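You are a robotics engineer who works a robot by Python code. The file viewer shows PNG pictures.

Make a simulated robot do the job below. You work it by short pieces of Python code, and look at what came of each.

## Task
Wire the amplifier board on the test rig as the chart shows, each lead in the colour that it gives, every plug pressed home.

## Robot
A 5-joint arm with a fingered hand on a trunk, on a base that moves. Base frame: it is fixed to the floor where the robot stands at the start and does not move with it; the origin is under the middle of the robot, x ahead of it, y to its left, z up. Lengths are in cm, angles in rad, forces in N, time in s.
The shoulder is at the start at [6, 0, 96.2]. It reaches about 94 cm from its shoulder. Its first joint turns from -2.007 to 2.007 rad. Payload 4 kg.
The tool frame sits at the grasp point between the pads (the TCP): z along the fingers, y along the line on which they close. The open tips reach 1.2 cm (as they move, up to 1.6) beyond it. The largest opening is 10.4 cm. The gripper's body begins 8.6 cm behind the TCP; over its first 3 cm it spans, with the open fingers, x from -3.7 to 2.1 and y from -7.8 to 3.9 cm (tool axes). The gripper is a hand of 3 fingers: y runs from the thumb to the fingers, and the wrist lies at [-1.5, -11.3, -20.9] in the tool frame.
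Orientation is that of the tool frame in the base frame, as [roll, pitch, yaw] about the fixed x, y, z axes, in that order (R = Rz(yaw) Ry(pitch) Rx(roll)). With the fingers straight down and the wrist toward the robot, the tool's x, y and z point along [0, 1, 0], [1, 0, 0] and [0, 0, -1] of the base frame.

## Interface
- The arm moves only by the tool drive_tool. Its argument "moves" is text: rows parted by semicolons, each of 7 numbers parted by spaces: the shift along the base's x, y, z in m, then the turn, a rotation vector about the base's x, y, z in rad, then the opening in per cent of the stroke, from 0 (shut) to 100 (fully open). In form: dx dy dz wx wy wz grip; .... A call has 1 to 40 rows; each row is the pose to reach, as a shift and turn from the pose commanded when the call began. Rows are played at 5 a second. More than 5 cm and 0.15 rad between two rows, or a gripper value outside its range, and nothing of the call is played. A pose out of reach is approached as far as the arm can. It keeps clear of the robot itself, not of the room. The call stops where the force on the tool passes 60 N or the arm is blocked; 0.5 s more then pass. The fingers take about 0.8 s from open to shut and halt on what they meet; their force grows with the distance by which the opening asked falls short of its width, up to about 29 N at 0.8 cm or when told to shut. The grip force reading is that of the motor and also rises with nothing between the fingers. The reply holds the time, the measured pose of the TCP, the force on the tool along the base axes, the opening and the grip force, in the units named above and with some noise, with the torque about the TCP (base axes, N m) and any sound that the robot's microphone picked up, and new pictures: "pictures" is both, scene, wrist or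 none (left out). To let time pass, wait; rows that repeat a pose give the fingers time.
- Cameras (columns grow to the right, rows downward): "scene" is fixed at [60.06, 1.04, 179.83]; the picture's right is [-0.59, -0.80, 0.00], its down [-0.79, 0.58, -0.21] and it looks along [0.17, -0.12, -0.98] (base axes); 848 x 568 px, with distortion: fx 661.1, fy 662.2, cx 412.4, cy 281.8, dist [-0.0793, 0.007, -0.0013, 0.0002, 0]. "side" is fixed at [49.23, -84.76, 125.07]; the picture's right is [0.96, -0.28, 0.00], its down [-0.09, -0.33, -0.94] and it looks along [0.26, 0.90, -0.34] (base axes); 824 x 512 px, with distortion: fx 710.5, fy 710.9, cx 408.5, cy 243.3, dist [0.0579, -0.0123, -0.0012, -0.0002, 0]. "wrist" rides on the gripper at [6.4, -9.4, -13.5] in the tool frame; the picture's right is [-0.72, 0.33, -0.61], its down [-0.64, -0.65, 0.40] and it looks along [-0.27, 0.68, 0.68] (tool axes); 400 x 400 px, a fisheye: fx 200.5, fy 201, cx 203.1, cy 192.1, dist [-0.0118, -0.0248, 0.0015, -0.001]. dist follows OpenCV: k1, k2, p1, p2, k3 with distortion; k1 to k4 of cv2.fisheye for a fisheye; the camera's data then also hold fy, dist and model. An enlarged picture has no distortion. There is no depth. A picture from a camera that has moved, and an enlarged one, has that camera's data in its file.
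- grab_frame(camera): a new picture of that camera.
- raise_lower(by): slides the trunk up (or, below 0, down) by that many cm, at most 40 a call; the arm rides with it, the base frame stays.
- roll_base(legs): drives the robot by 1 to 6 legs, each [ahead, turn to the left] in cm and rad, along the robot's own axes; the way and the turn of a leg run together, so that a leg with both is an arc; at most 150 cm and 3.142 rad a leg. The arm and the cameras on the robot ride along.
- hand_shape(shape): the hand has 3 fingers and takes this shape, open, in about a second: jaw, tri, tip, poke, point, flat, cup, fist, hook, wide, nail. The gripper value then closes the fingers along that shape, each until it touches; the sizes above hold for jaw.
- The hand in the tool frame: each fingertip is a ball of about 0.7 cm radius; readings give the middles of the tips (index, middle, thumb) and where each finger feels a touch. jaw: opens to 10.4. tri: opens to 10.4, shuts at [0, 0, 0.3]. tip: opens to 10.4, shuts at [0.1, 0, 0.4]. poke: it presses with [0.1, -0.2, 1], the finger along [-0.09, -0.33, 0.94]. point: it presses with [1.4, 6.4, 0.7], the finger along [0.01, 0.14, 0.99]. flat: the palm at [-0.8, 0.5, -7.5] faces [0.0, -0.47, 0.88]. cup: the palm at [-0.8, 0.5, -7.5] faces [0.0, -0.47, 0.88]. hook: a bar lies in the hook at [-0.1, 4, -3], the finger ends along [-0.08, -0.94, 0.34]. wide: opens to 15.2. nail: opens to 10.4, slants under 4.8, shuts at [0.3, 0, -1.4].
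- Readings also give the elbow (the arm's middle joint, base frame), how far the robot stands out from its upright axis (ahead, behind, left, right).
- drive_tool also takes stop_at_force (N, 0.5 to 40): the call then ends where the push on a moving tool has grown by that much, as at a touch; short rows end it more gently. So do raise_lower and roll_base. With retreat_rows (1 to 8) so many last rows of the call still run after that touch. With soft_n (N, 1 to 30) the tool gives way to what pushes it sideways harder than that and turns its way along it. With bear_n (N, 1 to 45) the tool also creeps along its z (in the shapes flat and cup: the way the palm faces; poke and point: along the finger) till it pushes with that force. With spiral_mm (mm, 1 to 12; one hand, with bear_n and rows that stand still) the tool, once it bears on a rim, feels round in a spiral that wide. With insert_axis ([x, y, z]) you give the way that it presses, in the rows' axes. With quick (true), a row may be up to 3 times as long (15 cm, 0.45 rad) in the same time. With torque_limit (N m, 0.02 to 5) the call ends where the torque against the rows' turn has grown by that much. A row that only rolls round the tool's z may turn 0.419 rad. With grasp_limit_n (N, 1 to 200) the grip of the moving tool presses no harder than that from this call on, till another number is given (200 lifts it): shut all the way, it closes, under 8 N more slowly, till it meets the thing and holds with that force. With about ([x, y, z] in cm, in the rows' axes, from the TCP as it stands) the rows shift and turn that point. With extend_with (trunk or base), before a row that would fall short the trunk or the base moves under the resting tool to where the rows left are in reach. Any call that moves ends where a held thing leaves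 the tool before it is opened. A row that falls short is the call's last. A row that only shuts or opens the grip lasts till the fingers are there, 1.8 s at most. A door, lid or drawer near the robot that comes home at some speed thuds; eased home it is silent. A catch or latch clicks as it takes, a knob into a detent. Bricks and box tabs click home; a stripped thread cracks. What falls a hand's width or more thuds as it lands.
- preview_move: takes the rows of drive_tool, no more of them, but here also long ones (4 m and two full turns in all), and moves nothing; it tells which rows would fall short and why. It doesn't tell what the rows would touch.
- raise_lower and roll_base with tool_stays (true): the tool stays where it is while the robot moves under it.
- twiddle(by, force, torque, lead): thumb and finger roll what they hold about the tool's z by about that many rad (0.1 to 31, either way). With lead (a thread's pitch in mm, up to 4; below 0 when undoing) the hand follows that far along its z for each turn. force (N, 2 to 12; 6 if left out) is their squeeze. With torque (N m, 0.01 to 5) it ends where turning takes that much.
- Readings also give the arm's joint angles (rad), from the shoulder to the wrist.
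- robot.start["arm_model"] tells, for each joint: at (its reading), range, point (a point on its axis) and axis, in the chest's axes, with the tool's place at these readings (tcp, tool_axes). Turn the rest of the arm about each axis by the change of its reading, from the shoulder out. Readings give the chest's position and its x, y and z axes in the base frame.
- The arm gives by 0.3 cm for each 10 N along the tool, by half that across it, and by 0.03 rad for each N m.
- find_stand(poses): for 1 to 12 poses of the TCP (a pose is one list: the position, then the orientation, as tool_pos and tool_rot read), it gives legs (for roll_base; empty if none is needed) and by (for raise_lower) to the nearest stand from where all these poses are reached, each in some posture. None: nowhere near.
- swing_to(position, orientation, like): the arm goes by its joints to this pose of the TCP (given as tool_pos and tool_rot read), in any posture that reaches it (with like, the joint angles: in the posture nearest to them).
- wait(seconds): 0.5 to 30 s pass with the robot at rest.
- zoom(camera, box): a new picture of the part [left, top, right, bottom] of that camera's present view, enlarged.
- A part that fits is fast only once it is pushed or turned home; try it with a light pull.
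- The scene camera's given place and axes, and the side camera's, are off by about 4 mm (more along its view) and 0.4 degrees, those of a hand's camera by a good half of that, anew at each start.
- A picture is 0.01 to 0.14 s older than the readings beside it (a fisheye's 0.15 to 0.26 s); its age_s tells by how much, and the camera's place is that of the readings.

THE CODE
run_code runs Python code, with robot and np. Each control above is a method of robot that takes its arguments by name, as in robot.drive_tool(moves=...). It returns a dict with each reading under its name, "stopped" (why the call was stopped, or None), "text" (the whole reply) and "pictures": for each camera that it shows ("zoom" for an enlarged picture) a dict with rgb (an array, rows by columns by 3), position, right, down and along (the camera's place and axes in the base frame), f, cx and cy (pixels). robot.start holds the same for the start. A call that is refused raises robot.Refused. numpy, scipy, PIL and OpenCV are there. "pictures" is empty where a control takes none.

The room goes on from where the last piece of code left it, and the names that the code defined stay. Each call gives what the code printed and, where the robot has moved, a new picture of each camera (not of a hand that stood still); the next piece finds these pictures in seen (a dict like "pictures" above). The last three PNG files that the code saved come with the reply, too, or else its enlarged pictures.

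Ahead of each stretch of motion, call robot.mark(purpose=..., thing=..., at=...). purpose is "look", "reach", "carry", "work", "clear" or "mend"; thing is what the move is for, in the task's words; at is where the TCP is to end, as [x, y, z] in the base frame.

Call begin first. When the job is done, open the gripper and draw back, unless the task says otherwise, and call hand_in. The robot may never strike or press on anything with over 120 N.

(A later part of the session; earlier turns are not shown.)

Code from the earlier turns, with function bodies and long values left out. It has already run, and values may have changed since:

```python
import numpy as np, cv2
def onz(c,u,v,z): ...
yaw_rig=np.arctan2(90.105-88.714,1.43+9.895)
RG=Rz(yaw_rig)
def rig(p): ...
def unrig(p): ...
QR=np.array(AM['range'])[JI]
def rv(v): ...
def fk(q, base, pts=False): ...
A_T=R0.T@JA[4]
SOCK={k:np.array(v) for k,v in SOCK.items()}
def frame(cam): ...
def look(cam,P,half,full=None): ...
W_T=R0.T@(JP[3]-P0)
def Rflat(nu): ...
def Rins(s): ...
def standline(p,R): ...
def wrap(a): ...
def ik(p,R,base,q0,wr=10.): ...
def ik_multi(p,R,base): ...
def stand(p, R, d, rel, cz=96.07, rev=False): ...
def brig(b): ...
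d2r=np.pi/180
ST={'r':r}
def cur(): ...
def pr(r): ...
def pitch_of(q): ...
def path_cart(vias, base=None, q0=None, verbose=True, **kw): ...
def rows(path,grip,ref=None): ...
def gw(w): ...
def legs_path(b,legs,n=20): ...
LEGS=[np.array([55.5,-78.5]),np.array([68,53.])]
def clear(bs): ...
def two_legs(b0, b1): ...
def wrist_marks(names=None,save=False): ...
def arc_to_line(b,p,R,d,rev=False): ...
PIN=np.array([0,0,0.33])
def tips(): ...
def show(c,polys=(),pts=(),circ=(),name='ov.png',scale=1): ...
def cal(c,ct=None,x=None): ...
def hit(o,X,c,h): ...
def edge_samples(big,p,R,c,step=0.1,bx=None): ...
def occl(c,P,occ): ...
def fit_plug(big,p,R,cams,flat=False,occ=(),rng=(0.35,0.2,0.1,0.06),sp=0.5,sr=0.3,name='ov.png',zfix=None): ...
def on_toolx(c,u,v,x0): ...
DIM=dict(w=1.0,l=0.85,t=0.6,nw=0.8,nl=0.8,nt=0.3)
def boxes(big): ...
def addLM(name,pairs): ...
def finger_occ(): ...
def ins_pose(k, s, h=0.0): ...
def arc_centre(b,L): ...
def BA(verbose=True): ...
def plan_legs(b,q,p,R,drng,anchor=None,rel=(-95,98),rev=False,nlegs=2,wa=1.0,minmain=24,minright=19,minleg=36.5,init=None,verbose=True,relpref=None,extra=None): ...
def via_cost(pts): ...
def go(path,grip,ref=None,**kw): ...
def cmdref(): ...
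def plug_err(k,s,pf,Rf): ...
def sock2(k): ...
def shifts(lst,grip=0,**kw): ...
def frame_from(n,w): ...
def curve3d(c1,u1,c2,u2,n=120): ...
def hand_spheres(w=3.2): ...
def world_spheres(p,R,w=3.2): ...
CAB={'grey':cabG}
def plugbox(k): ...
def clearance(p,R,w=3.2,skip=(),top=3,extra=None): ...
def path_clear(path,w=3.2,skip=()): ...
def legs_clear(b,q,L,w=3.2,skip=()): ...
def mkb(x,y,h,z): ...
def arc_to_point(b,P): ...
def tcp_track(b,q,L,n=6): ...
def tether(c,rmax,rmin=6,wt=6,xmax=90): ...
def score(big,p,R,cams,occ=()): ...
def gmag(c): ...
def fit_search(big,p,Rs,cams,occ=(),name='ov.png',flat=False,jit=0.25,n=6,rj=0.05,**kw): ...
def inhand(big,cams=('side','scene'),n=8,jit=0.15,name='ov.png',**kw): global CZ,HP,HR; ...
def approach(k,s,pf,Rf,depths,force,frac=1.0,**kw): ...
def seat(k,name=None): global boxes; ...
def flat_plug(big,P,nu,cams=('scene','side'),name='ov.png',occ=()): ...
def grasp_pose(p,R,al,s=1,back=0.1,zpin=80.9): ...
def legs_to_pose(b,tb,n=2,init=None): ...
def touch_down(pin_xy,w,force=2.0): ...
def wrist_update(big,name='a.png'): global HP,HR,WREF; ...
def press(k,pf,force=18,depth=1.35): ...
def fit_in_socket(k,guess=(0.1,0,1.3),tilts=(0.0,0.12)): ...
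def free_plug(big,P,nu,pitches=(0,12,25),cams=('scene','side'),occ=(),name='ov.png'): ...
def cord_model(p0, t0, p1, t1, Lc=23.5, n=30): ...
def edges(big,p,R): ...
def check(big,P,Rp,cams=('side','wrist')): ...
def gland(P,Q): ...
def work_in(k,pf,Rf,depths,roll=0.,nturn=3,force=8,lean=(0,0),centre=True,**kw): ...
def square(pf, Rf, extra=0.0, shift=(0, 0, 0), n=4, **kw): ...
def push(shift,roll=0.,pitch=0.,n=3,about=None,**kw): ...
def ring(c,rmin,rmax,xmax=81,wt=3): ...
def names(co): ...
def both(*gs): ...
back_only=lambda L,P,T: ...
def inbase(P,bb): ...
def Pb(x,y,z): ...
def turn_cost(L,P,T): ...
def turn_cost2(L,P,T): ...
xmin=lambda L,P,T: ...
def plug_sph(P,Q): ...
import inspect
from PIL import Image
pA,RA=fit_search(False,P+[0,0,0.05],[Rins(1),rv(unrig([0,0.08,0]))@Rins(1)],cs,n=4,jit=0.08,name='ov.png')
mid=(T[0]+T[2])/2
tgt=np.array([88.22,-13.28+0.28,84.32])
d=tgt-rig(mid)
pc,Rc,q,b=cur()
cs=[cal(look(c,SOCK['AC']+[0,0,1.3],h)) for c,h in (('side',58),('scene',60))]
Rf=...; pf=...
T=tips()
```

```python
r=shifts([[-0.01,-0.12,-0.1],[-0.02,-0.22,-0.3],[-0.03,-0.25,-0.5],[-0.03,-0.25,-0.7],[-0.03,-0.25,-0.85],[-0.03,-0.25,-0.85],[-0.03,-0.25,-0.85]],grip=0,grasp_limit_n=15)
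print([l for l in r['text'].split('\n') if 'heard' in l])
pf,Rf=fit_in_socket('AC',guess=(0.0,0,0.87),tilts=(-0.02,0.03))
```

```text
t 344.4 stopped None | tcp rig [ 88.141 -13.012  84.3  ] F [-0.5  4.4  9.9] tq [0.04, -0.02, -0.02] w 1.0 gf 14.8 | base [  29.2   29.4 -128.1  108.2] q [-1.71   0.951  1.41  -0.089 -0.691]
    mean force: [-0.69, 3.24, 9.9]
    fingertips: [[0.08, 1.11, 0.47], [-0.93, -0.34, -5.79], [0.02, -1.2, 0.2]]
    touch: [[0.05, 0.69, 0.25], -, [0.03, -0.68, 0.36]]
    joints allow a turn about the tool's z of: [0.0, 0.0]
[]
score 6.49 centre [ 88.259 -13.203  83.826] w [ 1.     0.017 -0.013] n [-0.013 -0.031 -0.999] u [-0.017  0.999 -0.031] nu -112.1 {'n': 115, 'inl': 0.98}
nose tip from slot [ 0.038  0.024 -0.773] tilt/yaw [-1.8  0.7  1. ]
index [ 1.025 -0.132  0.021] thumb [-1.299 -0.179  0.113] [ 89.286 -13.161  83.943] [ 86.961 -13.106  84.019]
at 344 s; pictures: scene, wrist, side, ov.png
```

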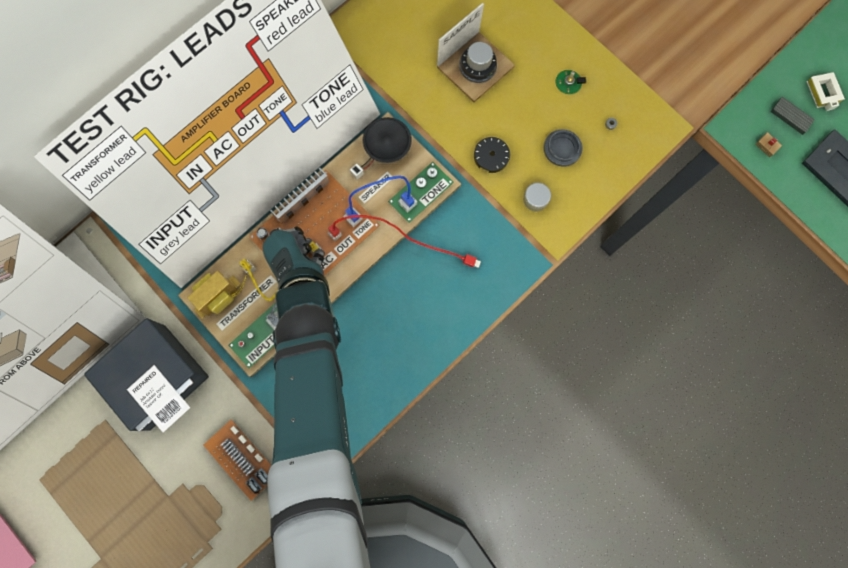

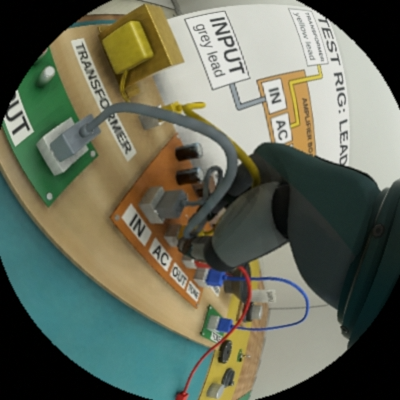

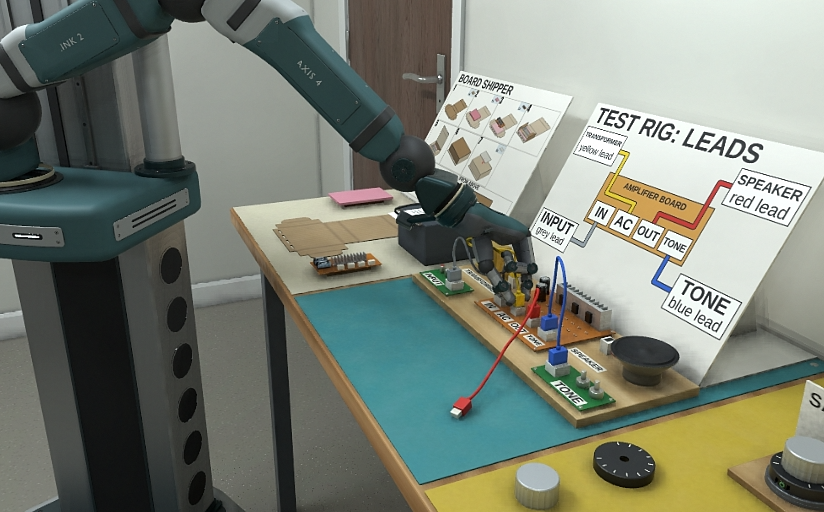

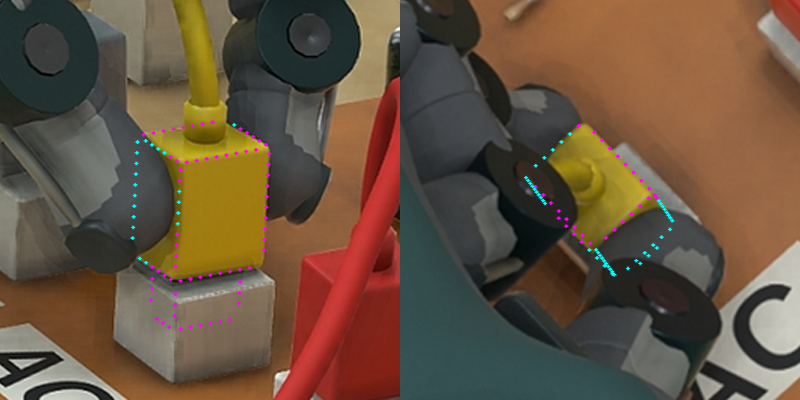

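```python
r=shifts([[-0.02,-0.03,-0.2],[-0.04,-0.06,-0.45],[-0.04,-0.06,-0.45],[-0.04,-0.06,-0.45]],grip=0,grasp_limit_n=19)
print([l for l in r['text'].split('\n') if 'heard' in l])
pf,Rf=fit_in_socket('AC',guess=(0.0,0,0.85),tilts=(-0.02,0.03))
```

```text
t 345.4 stopped None | tcp rig [ 88.039 -13.02   84.01 ] F [-2.2  4.6 13.8] tq [0.04, 0.01, 0.0] w 0.98 gf 19.2 | base [  29.2   29.4 -128.1  108.2] q [-1.71   0.955  1.412 -0.099 -0.691]
    mean force: [-1.21, 2.39, 14.86]
    fingertips: [[0.08, 1.11, 0.47], [-0.93, -0.34, -5.79], [-0.2, -1.2, 0.18]]
    touch: [[-0.01, 0.65, 0.4], -, [-0.09, -0.63, 0.18]]
    joints allow a turn about the tool's z of: [0.0, 0.0]
[]
score 6.66 centre [ 88.236 -13.26   83.774] w [0.999 0.049 0.011] n [ 0.01   0.011 -1.   ] u [-0.049  0.999  0.011] nu 47.3 {'n': 127, 'inl': 0.95}
nose tip from slot [ 0.053  0.036 -0.825] tilt/yaw [ 0.6 -0.6  2.8]
index [0.951 0.126 0.042] thumb [-1.384 -0.089  0.036] [ 89.185 -13.17   83.658] [ 86.851 -13.293  83.848]
at 345 s; pictures: scene, wrist, side, ov.png
```

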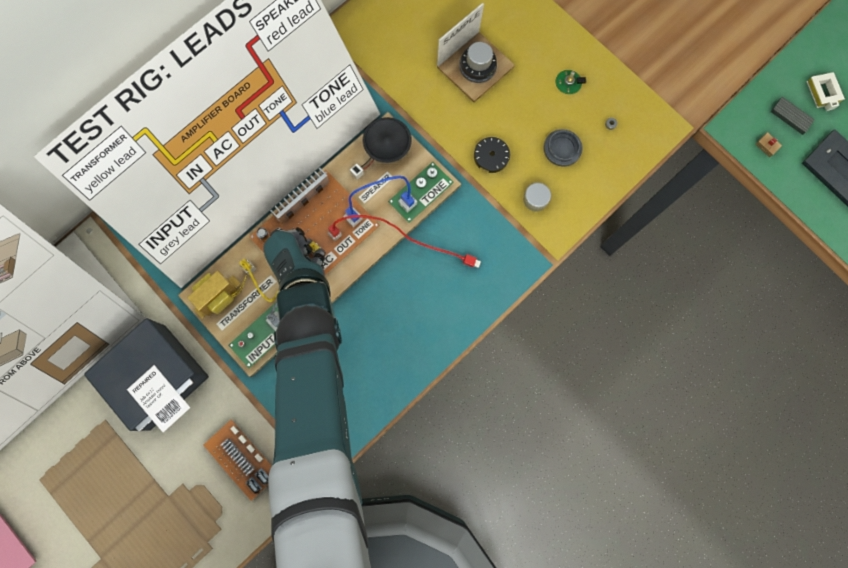

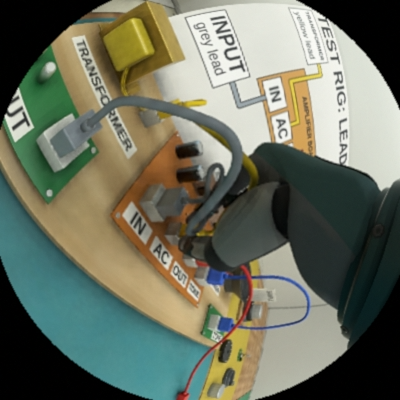

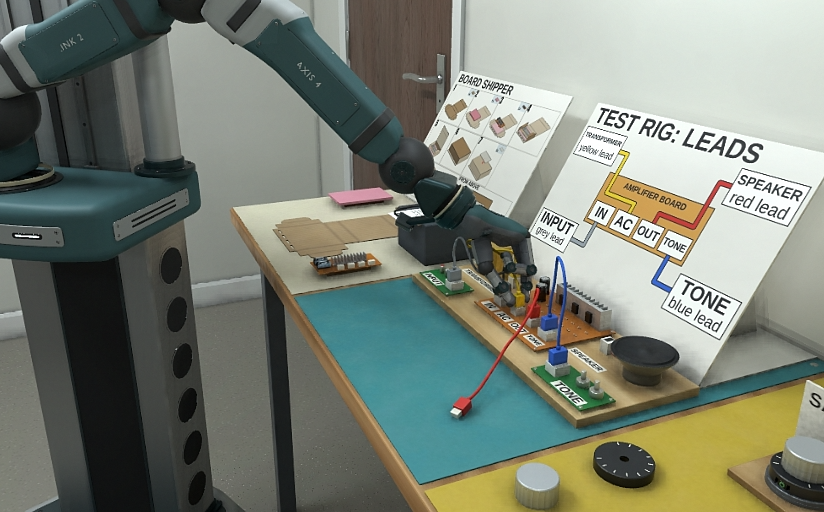

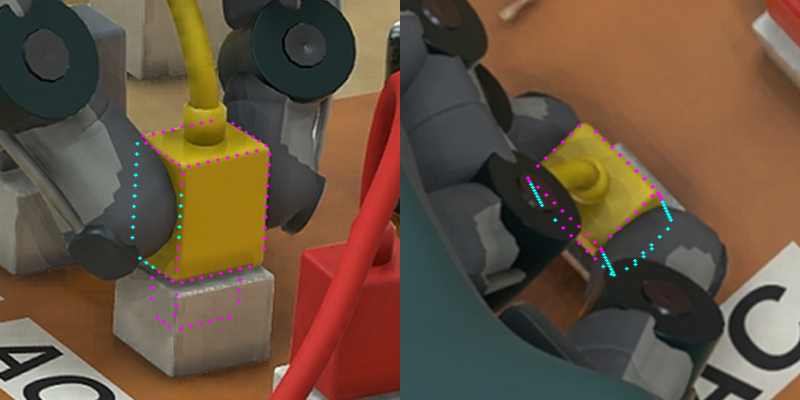

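```python
pc,Rc,q,b=cur()
robot.mark(purpose="clear",thing="yellow plug in AC",at=[float(v) for v in pc+[0,0,0.3]])
r=shifts([[0.05,0.03,0.35],[0.08,0.05,0.62],[0.08,0.05,0.7],[0.08,0.05,1.0],[0.08,0.05,1.15]],grip=[0,0,gw(2.4),gw(2.4),gw(2.4)])
pf,Rf=fit_in_socket('AC',guess=(0.0,0.05,0.88),tilts=(-0.02,0.06))
```

```text
t 347.6 stopped None | tcp rig [ 88.04  -13.101  84.52 ] F [-0. -1. -1.] tq [-0.01, -0.03, 0.0] w 2.41 gf 0.1 | base [  29.3   29.2 -128.1  108.1] q [-1.709  0.948  1.408 -0.079 -0.691]
    fingertips: [[-0.03, 1.89, 0.33], [-0.81, -0.33, -4.56], [-0.09, -2.03, 0.28]]
    joints allow a turn about the tool's z of: [0.0, 0.0]
score 6.48 centre [ 88.218 -13.277  83.778] w [0.999 0.037 0.012] n [ 0.012  0.017 -1.   ] u [-0.037  0.999  0.016] nu 55.1 {'n': 203, 'inl': 0.89}
nose tip from slot [ 0.037  0.029 -0.821] tilt/yaw [ 1.  -0.7  2.1]
index [ 1.736 -0.597 -0.049] thumb [-2.18  -0.41   0.032] [ 89.947 -13.271  84.395] [ 86.033 -13.332  84.161]
at 348 s; pictures: scene, wrist, side, ov.png
```

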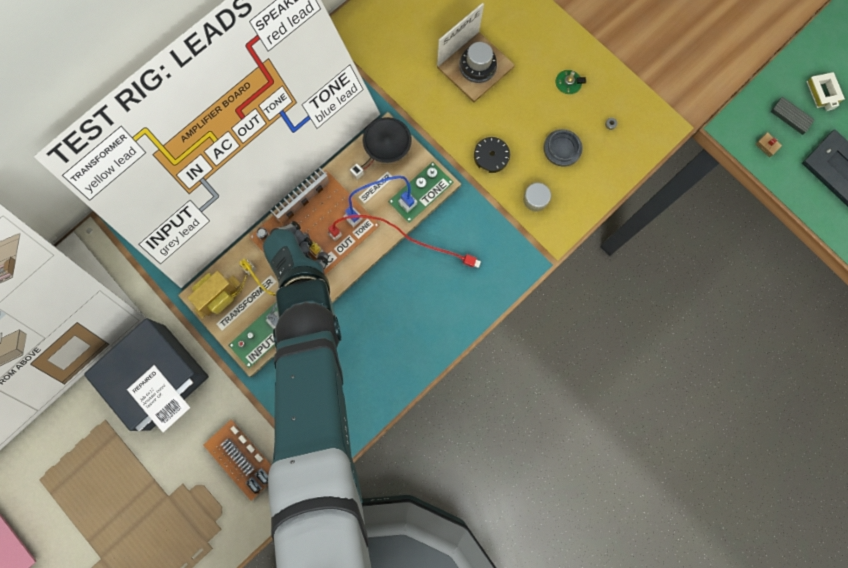

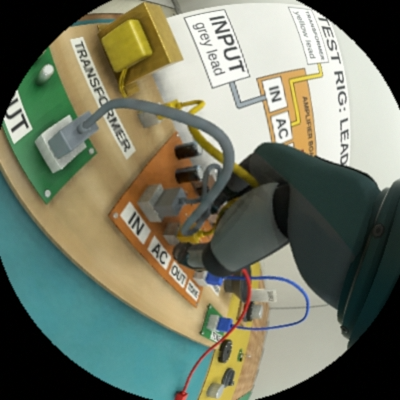

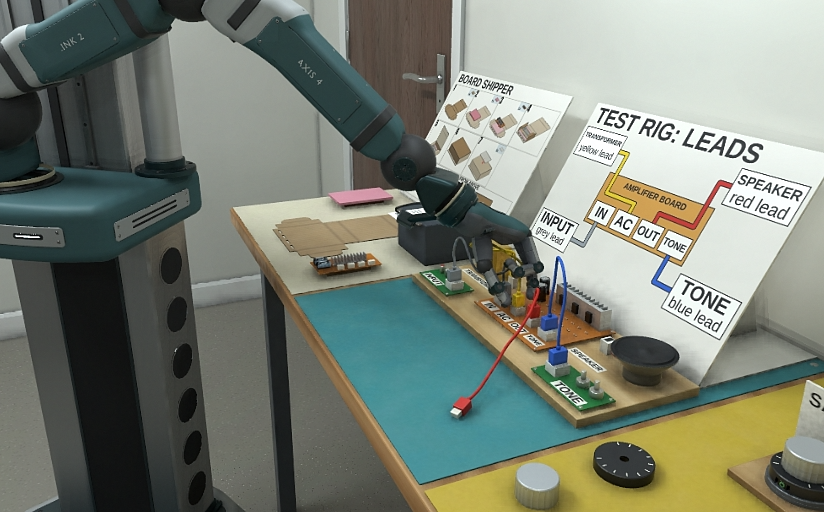

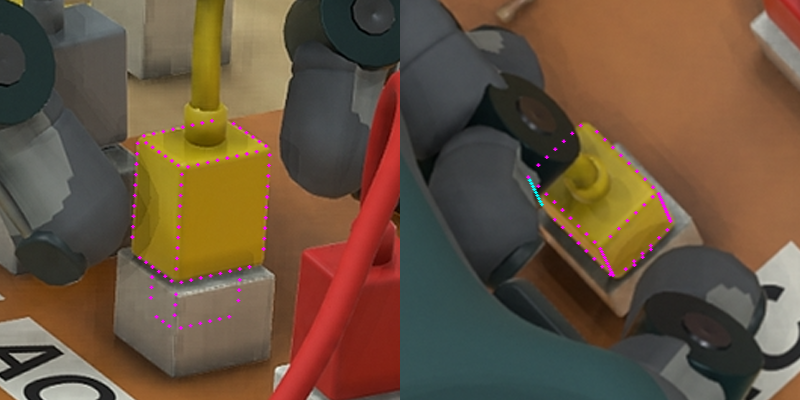

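```python
z1=look('wrist',SOCK['AC']+unrig([0,3,5]),90);z2=look('side',SOCK['AC']+unrig([0,3,6]),70);z3=look('scene',SOCK['AC']+unrig([0,4,5]),70)
ims=[Image.fromarray(z['rgb']).resize((int(560*z['rgb'].shape[1]/z['rgb'].shape[0]),560)) for z in (z1,z2,z3)]
W=Image.new('RGB',(sum(i.width for i in ims),560));x=0
for im in ims: W.paste(im,(x,0));x+=im.width
W.save('v.png')
cs_=cal(frame('scene'),'scene');P=onz(cs_,472,261,80.6);print(rig(P))
pY,RY=free_plug(False,P,208)
```

```text
[ 70.915 -29.894  80.6  ]
score 10.26 centre [ 71.183 -29.614  80.724] w [-0.469  0.883  0.004] n [-0.861 -0.456 -0.226] u [-0.198 -0.11   0.974] nu -152.1 {'n': 278, 'inl': 0.98}
pitch down 13.1 roll 0.2
at 348 s; pictures: ov.png
```

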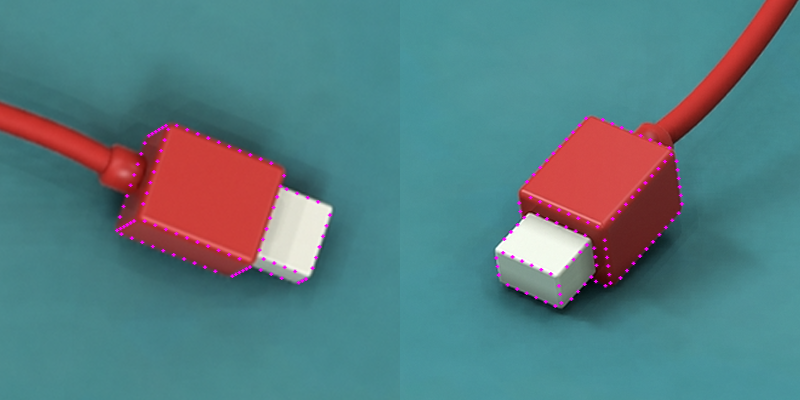

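View v.png

```text
The path v.png is not an absolute path, it should start with `/`. Maybe you meant /v.png?
```

```python
W.save('v2.png')
```

```text
at 348 s; pictures: none, as the robot has not moved
```

```python
for i,im in enumerate(ims): im.save('c%d.png'%i)
```

```text
at 348 s; pictures: c0.png, c1.png, c2.png
```

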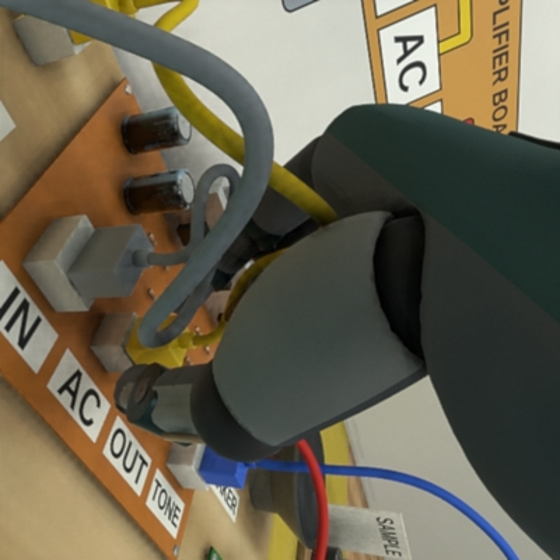

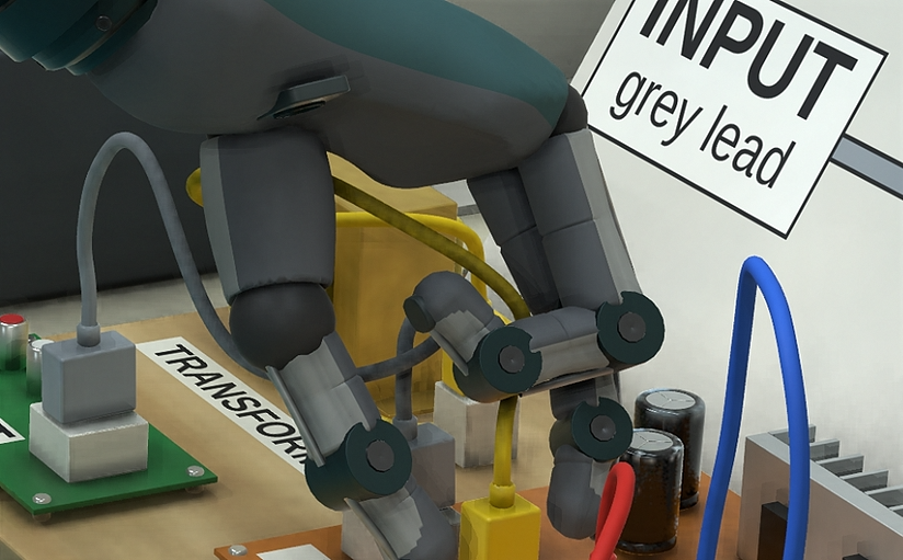

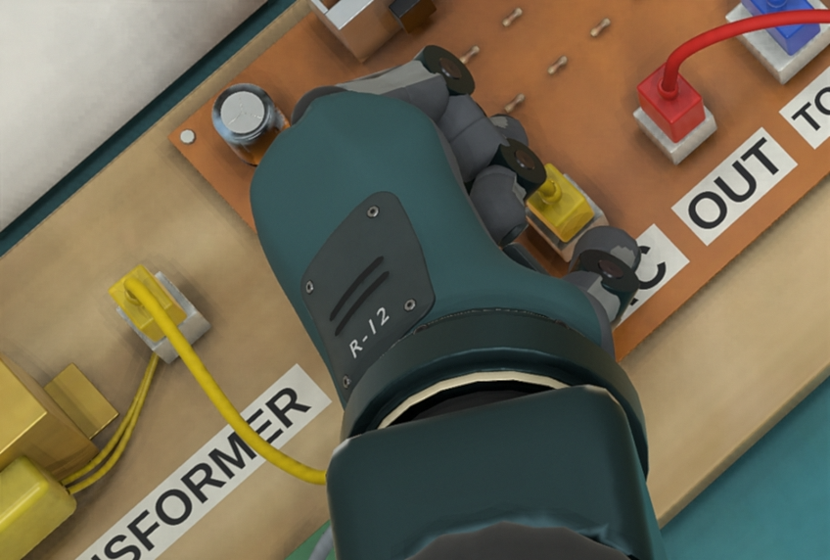

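```python
print(QR, PIN, W_T, A_T, LEGS)
def ins_for(pg,Rg,pP,RP,k,h=0):
    hp,hr=Rg.T@(pP-pg),Rg.T@RP;Rt=Rins(1)@hr.T
    return SOCK[k]+[0,0,DIM['l']+h]-Rt@hp,Rt
for al in (20,24,28,32,36,40):
    pg,Rg=grasp_pose(pY,RY,al*d2r,1,back=0.35,zpin=80.9)
    W1,az1,el1=standline(pg,Rg);az1=wrap(az1+np.pi)
    pi_,Ri=ins_for(pg,Rg,pY,RY,'SPK');W2,az2,el2=standline(pi_,Ri)
    u1=np.array([np.cos(az1),np.sin(az1)]);u2=np.array([np.cos(az2),np.sin(az2)])
    d=np.linalg.solve(np.c_[u1,-u2],W1[:2]-W2[:2]);sh=W1[:2]-d[0]*u1
    print(al,'pick W',rig(W1).round(1),'az',round(np.degrees(az1-yaw_rig),1),'el',round(np.degrees(el1),1),'| ins W',rig(W2).round(1),'az',round(np.degrees(az2-yaw_rig),1),'el',round(np.degrees(el2),1),'| d',d.round(1),'sh',rig([*sh,0])[:2].round(1))
    print('   pick clr',clearance(pg,Rg,2.6,top=4),'\n   ins clr',clearance(pi_,Ri,1.0,skip=('sSPK',),top=5))
```

```text
[[-1.955  1.955]
 [-0.314  2.705]
 [ 0.035  2.566]
 [-2.007  2.007]
 [-3.002  3.002]] [0.   0.   0.33] [ -1.507 -11.344 -20.928] [-0.     0.602  0.799] [array([ 56.5, -80. ]), array([67.3, 51. ])]
20 pick W [ 93.3 -30.8  91.2] az -14.1 el 25.7 | ins W [ 82.1 -20.4 104.7] az -24.4 el 48.6 | d [-26.6 -40.6] sh [119.1 -37.2]
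   pick clr [(-2.6, 'cord blue', 36), (-0.8, 'pTONE2', 35), (0.0, 'table', 20), (0.3, 'spk', 40)] 
   ins clr [(0.3, 'cord blue', 36), (2.0, 'spk', 20), (2.1, 'wood', 0), (2.4, 'sink', 4), (3.0, 'pcb', 20)]
24 pick W [ 92.6 -31.1  92.5] az -15.5 el 28.6 | ins W [ 82.1 -19.  104.2] az -28.4 el 46.9 | d [-25.4 -39.7] sh [117.1 -37.9]
   pick clr [(-2.8, 'cord blue', 36), (-0.0, 'pTONE2', 35), (0.0, 'table', 20), (1.4, 'spk', 39)] 
   ins clr [(0.3, 'cord blue', 36), (2.0, 'spk', 20), (2.1, 'wood', 0), (2.3, 'sink', 5), (2.7, 'cord yellow', 50)]
28 pick W [ 91.9 -31.5  93.7] az -17.1 el 31.5 | ins W [ 82.1 -17.7 103.7] az -31.9 el 44.8 | d [-25.9 -40.7] sh [116.7 -39.2]
   pick clr [(-3.3, 'cord blue', 37), (0.0, 'table', 20), (0.8, 'pTONE2', 35), (2.4, 'sTONE2', 34)] 
   ins clr [(0.1, 'cord blue', 29), (2.0, 'cord yellow', 50), (2.0, 'spk', 20), (2.1, 'sink', 5), (2.1, 'wood', 0)]
32 pick W [ 91.  -32.   94.8] az -19.0 el 34.2 | ins W [ 82.1 -16.3 103. ] az -35.1 el 42.6 | d [-27.7 -42.9] sh [117.2 -41. ]
   pick clr [(-2.9, 'cord blue', 37), (0.0, 'table', 20), (1.6, 'pTONE2', 35), (3.2, 'pots', 36)] 
   ins clr [(-0.1, 'cord blue', 29), (1.7, 'cord yellow', 50), (1.9, 'sink', 5), (2.0, 'spk', 20), (2.1, 'wood', 0)]
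36 pick W [ 90.1 -32.5  95.9] az -21.1 el 36.9 | ins W [ 82.1 -15.  102.3] az -38.0 el 40.2 | d [-30.5 -46.2] sh [118.6 -43.4]
   pick clr [(-2.5, 'cord blue', 38), (0.0, 'table', 20), (2.3, 'pTONE2', 35), (3.9, 'pots', 36)] 
   ins clr [(-0.3, 'cord blue', 29), (1.7, 'cord yellow', 50), (1.7, 'sink', 5), (2.0, 'spk', 20), (2.2, 'wood', 0)]
40 pick W [ 89.2 -33.   96.9] az -23.6 el 39.5 | ins W [ 82.1 -13.8 101.4] az -40.5 el 37.7 | d [-34.5 -50.8] sh [120.8 -46.8]
   pick clr [(-1.7, 'cord blue', 38), (0.0, 'table', 0), (3.1, 'pTONE2', 35), (4.6, 'pots', 36)] 
   ins clr [(-0.5, 'cord blue', 29), (1.5, 'sink', 5), (1.9, 'cord yellow', 48), (2.0, 'spk', 20), (2.2, 'wood', 0)]
at 348 s; pictures: none, as the robot has not moved
```

```python
print((CAB['blue']@RG)[::max(1,len(CAB['blue'])//14)].round(1))
for al in (32,40,46,52):
    pg,Rg=grasp_pose(pY,RY,al*d2r,1,back=0.35,zpin=80.9)
    C,rad=world_spheres(pg,Rg,2.6);d=np.linalg.norm(C[:,None]-CAB['blue'][None],axis=-1).min(1)-rad-0.17
    print(al,[(int(i),rig(C[i]).round(1).tolist(),round(float(rad[i]),1),round(float(d[i]),1)) for i in np.argsort(d)[:6]])
```

```text
[[ 88.  -21.   85.3]
 [ 88.2 -21.   86.7]
 [ 88.3 -21.   88.3]
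 [ 88.2 -21.2  89.8]
 [ 88.1 -21.5  91.3]
 [ 87.7 -22.   92.5]
 [ 87.2 -22.9  93.5]
 [ 86.6 -24.   94.2]
 [ 86.  -25.1  94.5]
 [ 85.5 -26.3  94.4]
 [ 85.  -27.4  93.9]
 [ 84.7 -28.2  92.9]
 [ 84.4 -28.7  91.6]
 [ 84.2 -29.   90.1]
 [ 84.1 -29.   88.6]
 [ 84.1 -28.9  87. ]
 [ 84.1 -28.7  85.6]]
32 [(37, [83.8, -29.4, 89.9], 3.3, -2.9), (38, [84.7, -29.7, 90.4], 3.6, -2.8), (39, [85.5, -30.1, 90.9], 3.8, -2.3), (36, [83.0, -29.1, 89.4], 3.1, -2.1), (40, [86.4, -30.3, 91.5], 3.8, -1.4), (35, [82.0, -28.4, 89.0], 3.0, -0.9)]
40 [(38, [83.4, -30.4, 91.9], 3.6, -1.7), (39, [84.2, -30.8, 92.5], 3.8, -1.7), (37, [82.6, -30.0, 91.3], 3.3, -1.4), (40, [85.0, -31.1, 93.2], 3.8, -1.2), (36, [81.8, -29.7, 90.8], 3.1, -0.7), (41, [85.7, -31.4, 93.9], 3.8, -0.4)]
46 [(39, [83.1, -31.4, 93.5], 3.8, -0.5), (38, [82.3, -31.0, 92.9], 3.6, -0.4), (40, [83.8, -31.7, 94.3], 3.8, -0.1), (37, [81.6, -30.6, 92.3], 3.3, -0.1), (36, [80.9, -30.2, 91.6], 3.1, 0.5), (41, [84.5, -32.1, 95.0], 3.8, 0.5)]
52 [(39, [81.9, -32.0, 94.4], 3.8, 1.0), (38, [81.2, -31.6, 93.7], 3.6, 1.1), (37, [80.5, -31.2, 93.1], 3.3, 1.3), (40, [82.5, -32.4, 95.2], 3.8, 1.3), (36, [79.9, -30.7, 92.4], 3.1, 1.8), (41, [83.1, -32.8, 96.0], 3.8, 1.8)]
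at 348 s; pictures: none, as the robot has not moved
```

```python
import linecache
hits=[(k,l.strip()) for k,v in linecache.cache.items() if len(v)==4 and not k.endswith('.py') for l in v[2] if 'tool_stays' in l and 'hits' not in l]
print(hits[:10])
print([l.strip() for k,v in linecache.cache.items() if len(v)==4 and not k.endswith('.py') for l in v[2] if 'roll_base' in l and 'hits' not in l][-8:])
pc,Rc,q,b=cur()
pg,Rg=grasp_pose(pY,RY,43*d2r,1,back=0.35,zpin=80.9)
for d in (52,56,60,64,68):
    bs=stand(pg,Rg,d,25*d2r,cz=b[3],rev=True);o=ik_multi(pg,Rg,bs);print(d,brig(bs),o[0],round(o[1],2))
L,be=plan_legs(b,q,pg,Rg,(56,66),rev=True,nlegs=1,rel=(-95,98))
print(ik_multi(pg,Rg,be))
```

```text
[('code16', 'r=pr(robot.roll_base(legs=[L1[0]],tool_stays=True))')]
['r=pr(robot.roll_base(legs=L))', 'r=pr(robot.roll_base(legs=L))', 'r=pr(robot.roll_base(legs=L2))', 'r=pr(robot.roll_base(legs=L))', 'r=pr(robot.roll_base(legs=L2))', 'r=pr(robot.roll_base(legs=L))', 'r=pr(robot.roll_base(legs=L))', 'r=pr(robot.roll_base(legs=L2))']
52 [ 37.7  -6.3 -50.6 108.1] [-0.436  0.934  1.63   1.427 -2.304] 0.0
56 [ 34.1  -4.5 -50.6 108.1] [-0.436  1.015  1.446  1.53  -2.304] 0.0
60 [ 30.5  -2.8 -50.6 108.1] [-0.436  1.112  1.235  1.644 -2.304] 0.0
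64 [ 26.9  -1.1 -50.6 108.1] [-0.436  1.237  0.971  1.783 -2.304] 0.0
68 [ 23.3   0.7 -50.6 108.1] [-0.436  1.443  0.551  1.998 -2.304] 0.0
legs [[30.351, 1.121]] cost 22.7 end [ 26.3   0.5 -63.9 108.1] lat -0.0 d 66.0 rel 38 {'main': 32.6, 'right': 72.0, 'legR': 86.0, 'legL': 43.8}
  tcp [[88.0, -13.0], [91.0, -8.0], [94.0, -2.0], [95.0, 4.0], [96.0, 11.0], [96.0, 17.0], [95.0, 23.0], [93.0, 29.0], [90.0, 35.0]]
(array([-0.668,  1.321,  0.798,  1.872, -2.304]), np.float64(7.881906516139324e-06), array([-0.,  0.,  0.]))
at 348 s; pictures: none, as the robot has not moved
```

```python
pc,Rc,q,b=cur()
L,be=plan_legs(b,q,pg,Rg,(58,62),rev=True,nlegs=1,rel=(-95,98))
print(ik_multi(pg,Rg,be))
pS=unrig([70.5,-22.5,95])
vias=[(pc+unrig([0,-0.3,3.5]),pitch_of(q),q[4]),(pc+unrig([-0.8,-1.0,8.5]),pitch_of(q)+0.03,q[4]),(unrig([81,-17,97]),pitch_of(q)+0.35,q[4]-0.3),(pS,np.pi,-1.5)]
path=path_cart(vias);print(len(path),ST['qend'])
for P_,Q_ in path[::2]: print(rig(P_).round(1),clearance(P_,Q_,2.4,top=3))
qS=ST['qend'];pS_,RS_=fk(qS,b)
for x in legs_path(b,L,6):
    bb=np.r_[x,b[3]];o=ik(pS_,RS_,bb,qS);print(brig(bb),o[0],round(o[1],3),np.degrees(o[2]).round(2))
print(robot.preview_move(moves=rows(path,gw(2.4)))['text'])
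```

```text
legs [[33.262, 1.308]] cost 25.7 end [ 28.9  -1.8 -53.2 108.1] lat -0.0 d 62.0 rel 28 {'main': 32.6, 'right': 69.7, 'legR': 82.9, 'legL': 43.8}
  tcp [[88.0, -13.0], [92.0, -7.0], [95.0, 1.0], [96.0, 8.0], [96.0, 16.0], [95.0, 24.0], [93.0, 31.0], [90.0, 38.0], [85.0, 44.0]]
(array([-0.482,  1.17 ,  1.112,  1.71 , -2.304]), np.float64(9.477753213204057e-06), array([-0.,  0.,  0.]))
12 [-1.481  1.041  0.733  1.367 -1.5  ]
[ 88.1 -13.2  86.1] [(-0.6, 'cord yellow', 32), (0.9, 'pAC', 20), (1.7, 'cord grey', 24)]
[ 87.  -14.2  93.4] [(1.5, 'cord yellow', 0), (6.4, 'cord blue', 0), (6.7, 'cord grey', 0)]
[ 83.1 -16.   96.5] [(4.0, 'cord yellow', 3), (6.4, 'cord blue', 0), (10.0, 'cord grey', 0)]
[ 79.2 -17.9  97. ] [(6.0, 'cord yellow', 6), (7.5, 'cord blue', 3), (11.6, 'cord grey', 6)]
[ 75.  -20.1  96.6] [(8.8, 'cord blue', 16), (9.1, 'cord yellow', 7), (13.0, 'cord grey', 6)]
[ 71.3 -22.1  95.4] [(10.5, 'cord blue', 18), (11.9, 'cord yellow', 19), (13.0, 'table', 0)]
[  29.3   29.2 -128.1  108.1] [-1.481  1.041  0.733  1.367 -1.5  ] 0.0 [0. 0. 0.]
[  26.4   24.5 -115.6  108.1] [-1.344  0.933  0.934  1.274 -1.42 ] 0.0 [-0.  0.  0.]
[  24.5   19.3 -103.1  108.1] [-1.204  0.822  1.138  1.182 -1.342] 0.0 [-0.  0.  0.]
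[ 23.9  13.8 -90.7 108.1] [-1.06   0.707  1.342  1.093 -1.267] 0.0 [-0.  0.  0.]
[ 24.4   8.3 -78.2 108.1] [-0.912  0.589  1.544  1.008 -1.198] 0.0 [-0.  0.  0.]
[ 26.1   3.  -65.7 108.1] [-0.756  0.467  1.745  0.929 -1.136] 0.0 [-0.  0.  0.]
[ 28.9  -1.8 -53.2 108.1] [-0.59   0.34   1.943  0.858 -1.083] 0.0 [-0.  0.  0.]
every row is in reach
fingertips at the last pose, as now bent (base frame): [[73.7, -12.6, 93.4], [75.1, -12.0, 98.7], [71.7, -14.8, 95.9]]
at 348 s; pictures: scene, wrist, side
```

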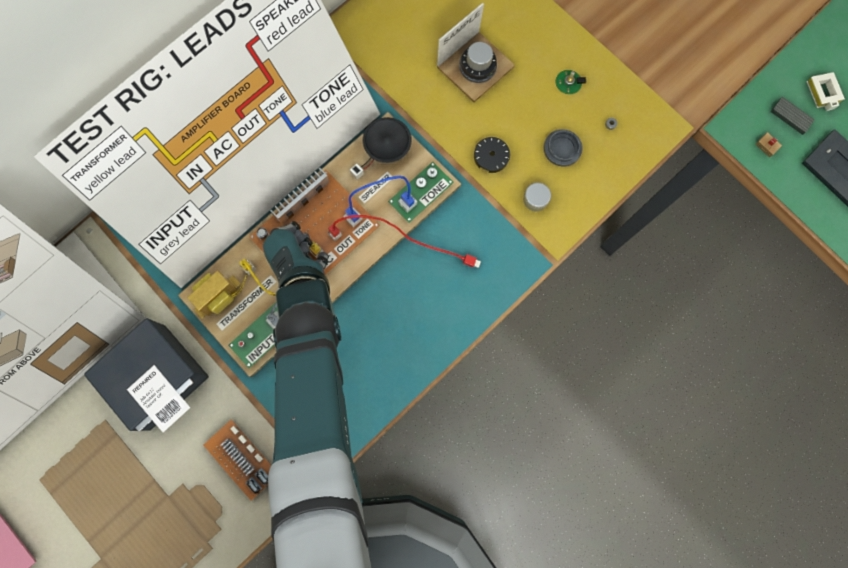

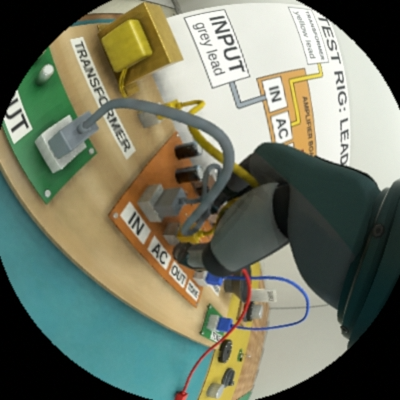

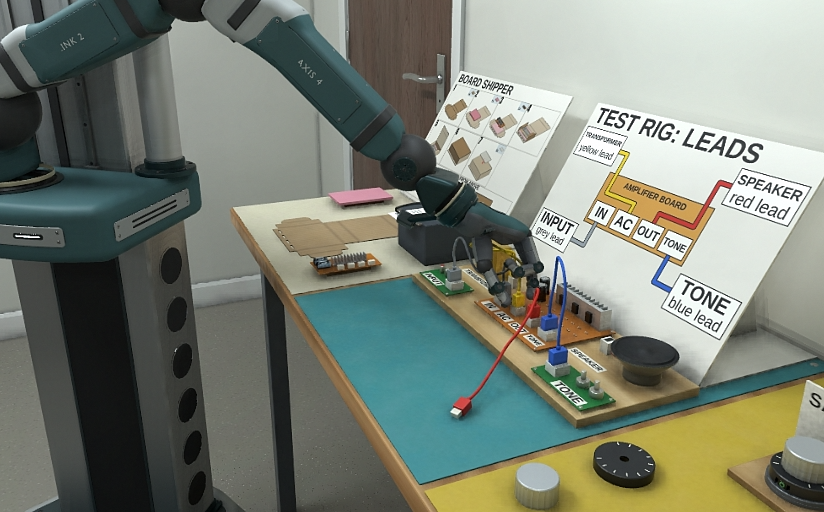

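```python
pc,Rc,q,b=cur()
pS=unrig([70.5,-23.5,94])
vias=[(pc+unrig([0,-0.4,3.5]),pitch_of(q),q[4]),(pc+unrig([-0.6,-1.3,8.5]),pitch_of(q)+0.02,q[4]-0.02),(unrig([82,-17,97]),pitch_of(q)+0.3,q[4]-0.45),(pS,np.pi,-2.2)]
path=path_cart(vias,vmax=2.8);print(len(path),ST['qend'],path_clear(path[4:],2.4))
robot.mark(purpose="reach",thing="red lead's free plug",at=[float(v) for v in pg])
r=go(path,gw(2.5))
for k in ('AC','OUT'): seat(k)
```

```text
18 [-1.475  0.953  0.926  1.262 -2.2  ] ((2.3, 'cord yellow', 0), 0)
t 351.8 stopped None | tcp rig [ 70.485 -23.216  93.81 ] F [-0.2 -0.4  0.7] tq [0.03, 0.0, 0.01] w 2.34 gf 0.1 | base [  29.3   29.2 -128.1  108.1] q [-1.477  0.918  0.997  1.194 -2.201]
    fingertips: [[-0.03, 1.89, 0.33], [-0.95, -0.33, -4.7], [-0.09, -2.03, 0.28]]
    joints allow a turn about the tool's z of: [0.0, 0.0]
score 7.2 centre [ 88.206 -13.277  83.772] w [0.999 0.053 0.007] n [ 0.006  0.013 -1.   ] u [-0.053  0.999  0.013] nu 64.9 {'n': 202, 'inl': 0.99}
AC nose tip from slot [ 0.016  0.022 -0.827] tilt/yaw [ 0.7 -0.4  3. ]
score 6.86 centre [ 88.206 -17.179  83.807] w [ 1.    -0.006 -0.003] n [-0.002  0.082 -0.997] u [0.007 0.997 0.082] nu 91.6 {'n': 199, 'inl': 0.99}
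OUT nose tip from slot [-0.017  0.049 -0.785] tilt/yaw [ 4.7  0.1 -0.4]
at 352 s; pictures: scene, wrist, side, 1038_zoom.png, 1040_zoom.png, 1042_zoom.png
```

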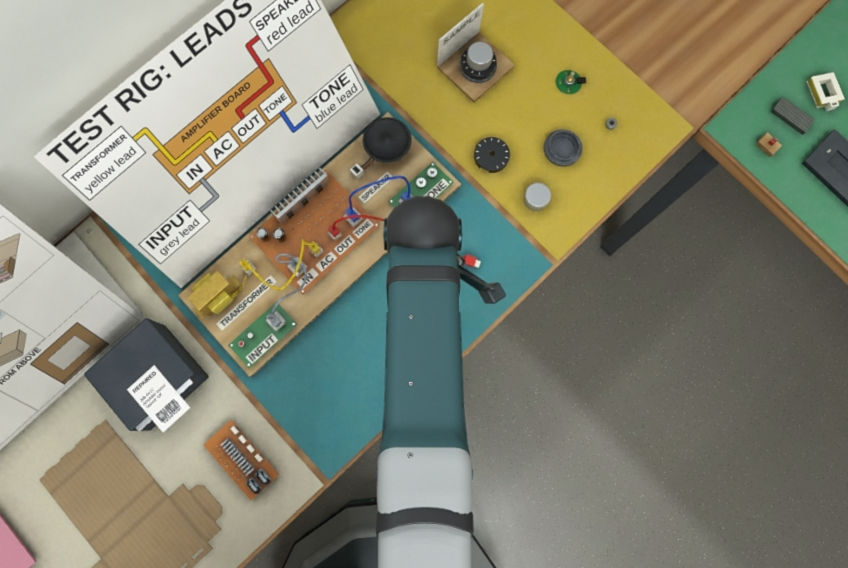

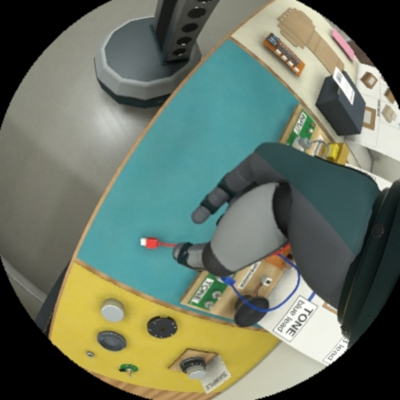

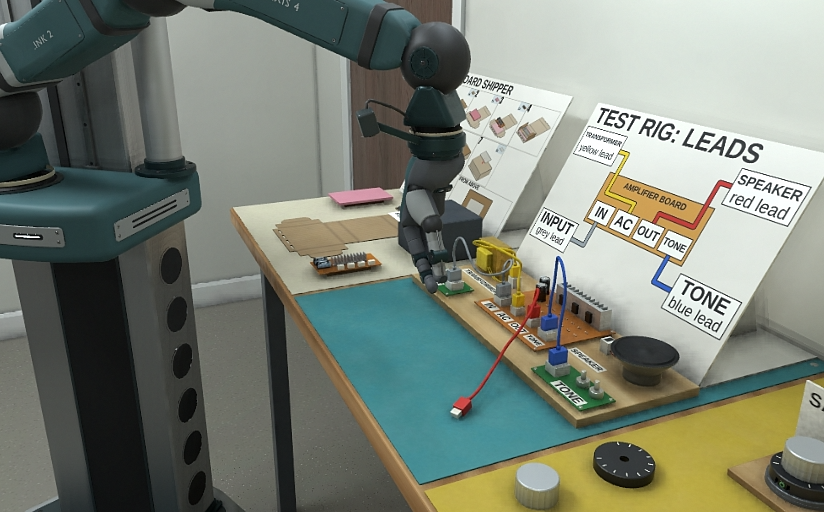

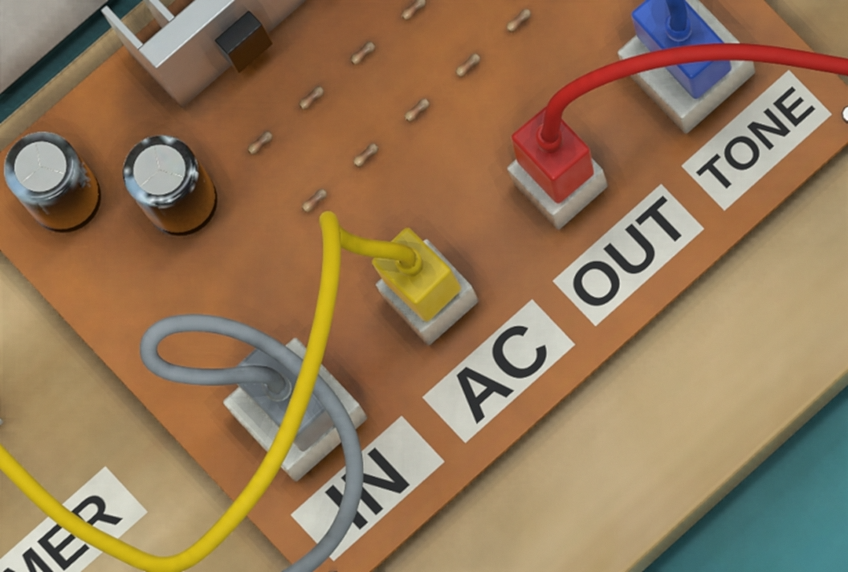

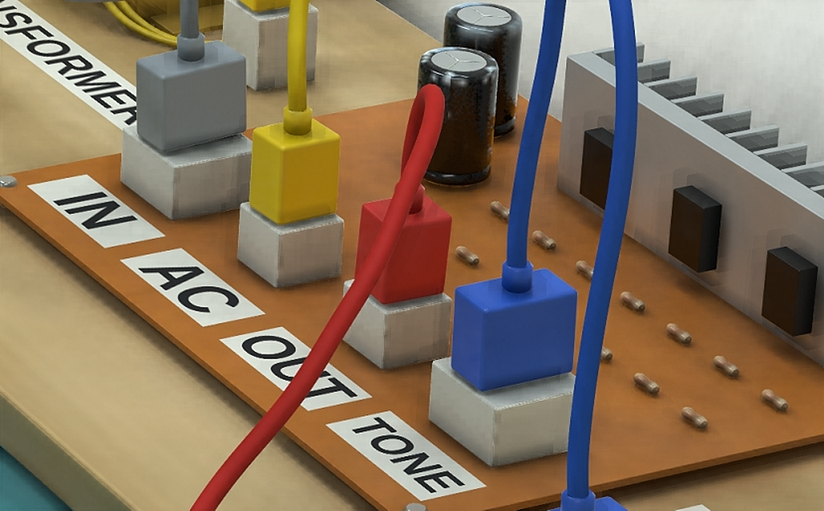

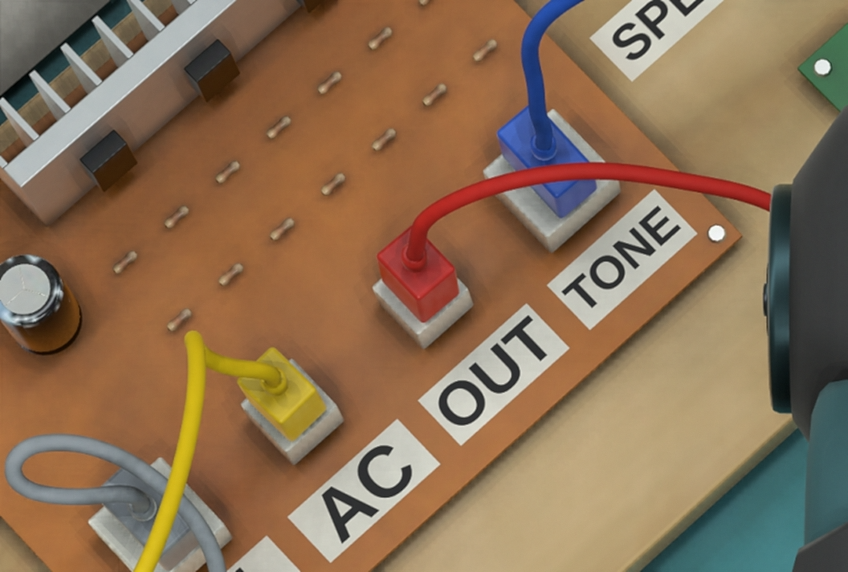

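```python
pc,Rc,q,b=cur()
L,be=plan_legs(b,q,pg,Rg,(58,61),rev=True,nlegs=1,rel=(-95,98))
r=pr(robot.roll_base(legs=L,tool_stays=True))
print(brig(be))
```

```text
legs [[34.07, 1.351]] cost 26.5 end [ 29.6  -2.4 -50.7 108.1] lat -0.0 d 61.0 rel 25 {'main': 32.3, 'right': 69.1, 'legR': 82.2, 'legL': 43.8}
  tcp [[71.0, -23.0], [76.0, -19.0], [82.0, -14.0], [86.0, -8.0], [89.0, -2.0], [91.0, 5.0], [92.0, 12.0], [91.0, 19.0], [90.0, 26.0]]
t 357.5 stopped None | tcp rig [ 70.713 -23.254  93.89 ] F [ 0.9 -0.  -0.1] tq [0.0, -0.04, 0.02] w 2.34 gf 0.1 | base [ 24.   15.2 -93.1 108.1] q [-1.091  0.668  1.442  1.004 -1.976]
    fingertips: [[-0.03, 1.89, 0.33], [-0.95, -0.33, -4.7], [-0.09, -2.03, 0.28]]
    cut short: leg 1
[ 29.6  -2.4 -50.7 108.1]
at 357 s; pictures: scene, wrist, side
```

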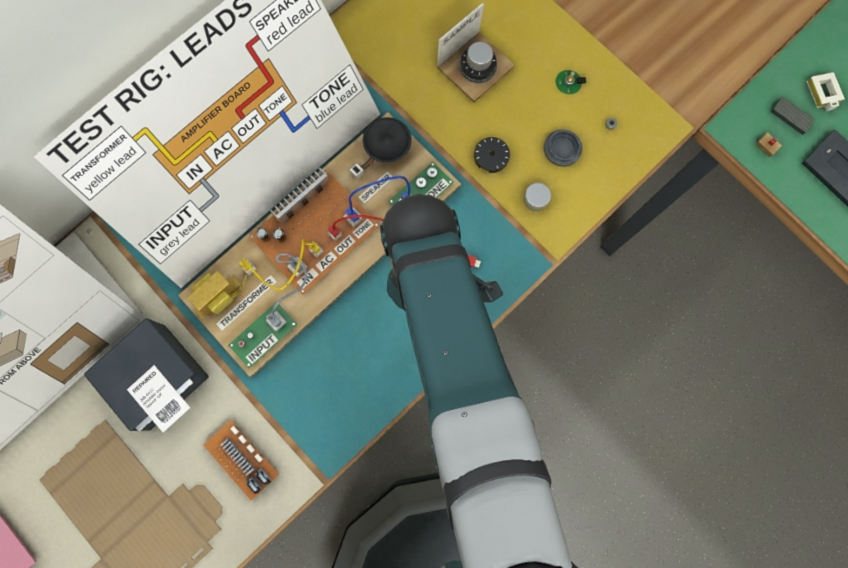

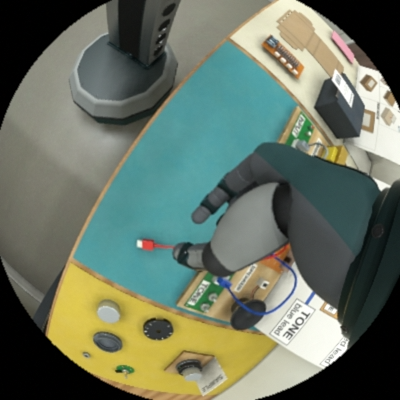

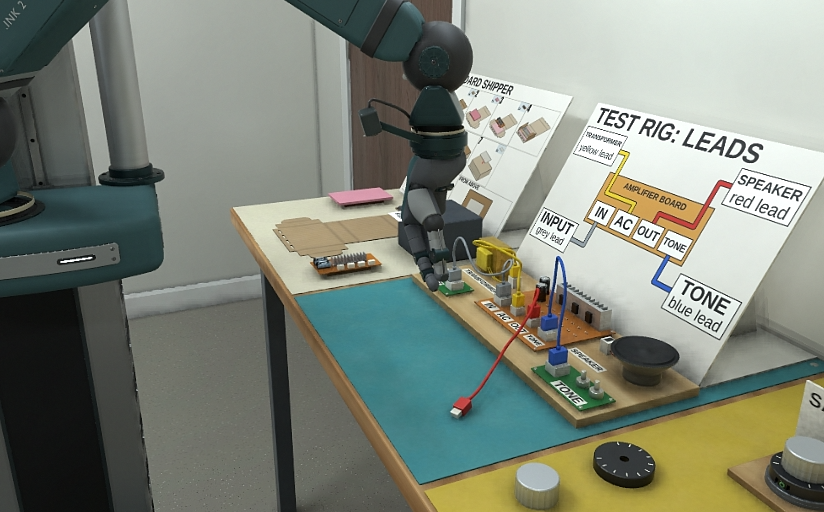

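```python
pc,Rc,q,b=cur();a=Rc@A_T;print('measured axis',rig(a),np.degrees(np.arccos(-a[2])));print('fk axis',rig(fk(q,b)[1]@A_T),pitch_of(q),fk(q,b)[0]-pc)
print(A_T.tolist());print(r['text'])
print(rig(fk(ST['qend'],b)[1]@A_T), rig(path[-1][1]@A_T))
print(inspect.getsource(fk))
```

```text
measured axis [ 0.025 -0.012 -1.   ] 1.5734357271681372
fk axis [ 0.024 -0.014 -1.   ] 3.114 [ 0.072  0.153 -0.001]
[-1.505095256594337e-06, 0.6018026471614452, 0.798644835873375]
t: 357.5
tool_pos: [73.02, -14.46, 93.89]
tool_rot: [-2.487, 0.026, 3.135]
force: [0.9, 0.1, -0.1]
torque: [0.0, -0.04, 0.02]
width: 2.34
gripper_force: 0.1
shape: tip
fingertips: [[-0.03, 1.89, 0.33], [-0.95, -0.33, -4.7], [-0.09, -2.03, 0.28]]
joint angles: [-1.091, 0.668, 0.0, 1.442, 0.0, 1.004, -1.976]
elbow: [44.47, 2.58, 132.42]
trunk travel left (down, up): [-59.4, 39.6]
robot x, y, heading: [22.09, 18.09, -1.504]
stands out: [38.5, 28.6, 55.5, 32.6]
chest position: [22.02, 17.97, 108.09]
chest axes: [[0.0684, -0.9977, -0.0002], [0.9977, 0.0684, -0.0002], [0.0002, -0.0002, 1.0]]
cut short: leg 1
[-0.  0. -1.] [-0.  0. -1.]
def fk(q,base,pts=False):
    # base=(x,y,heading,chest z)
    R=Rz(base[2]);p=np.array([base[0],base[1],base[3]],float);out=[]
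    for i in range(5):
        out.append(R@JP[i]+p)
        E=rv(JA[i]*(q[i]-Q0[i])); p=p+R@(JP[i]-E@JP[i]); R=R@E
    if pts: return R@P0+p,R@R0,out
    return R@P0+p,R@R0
at 357 s; pictures: none, as the robot has not moved
```

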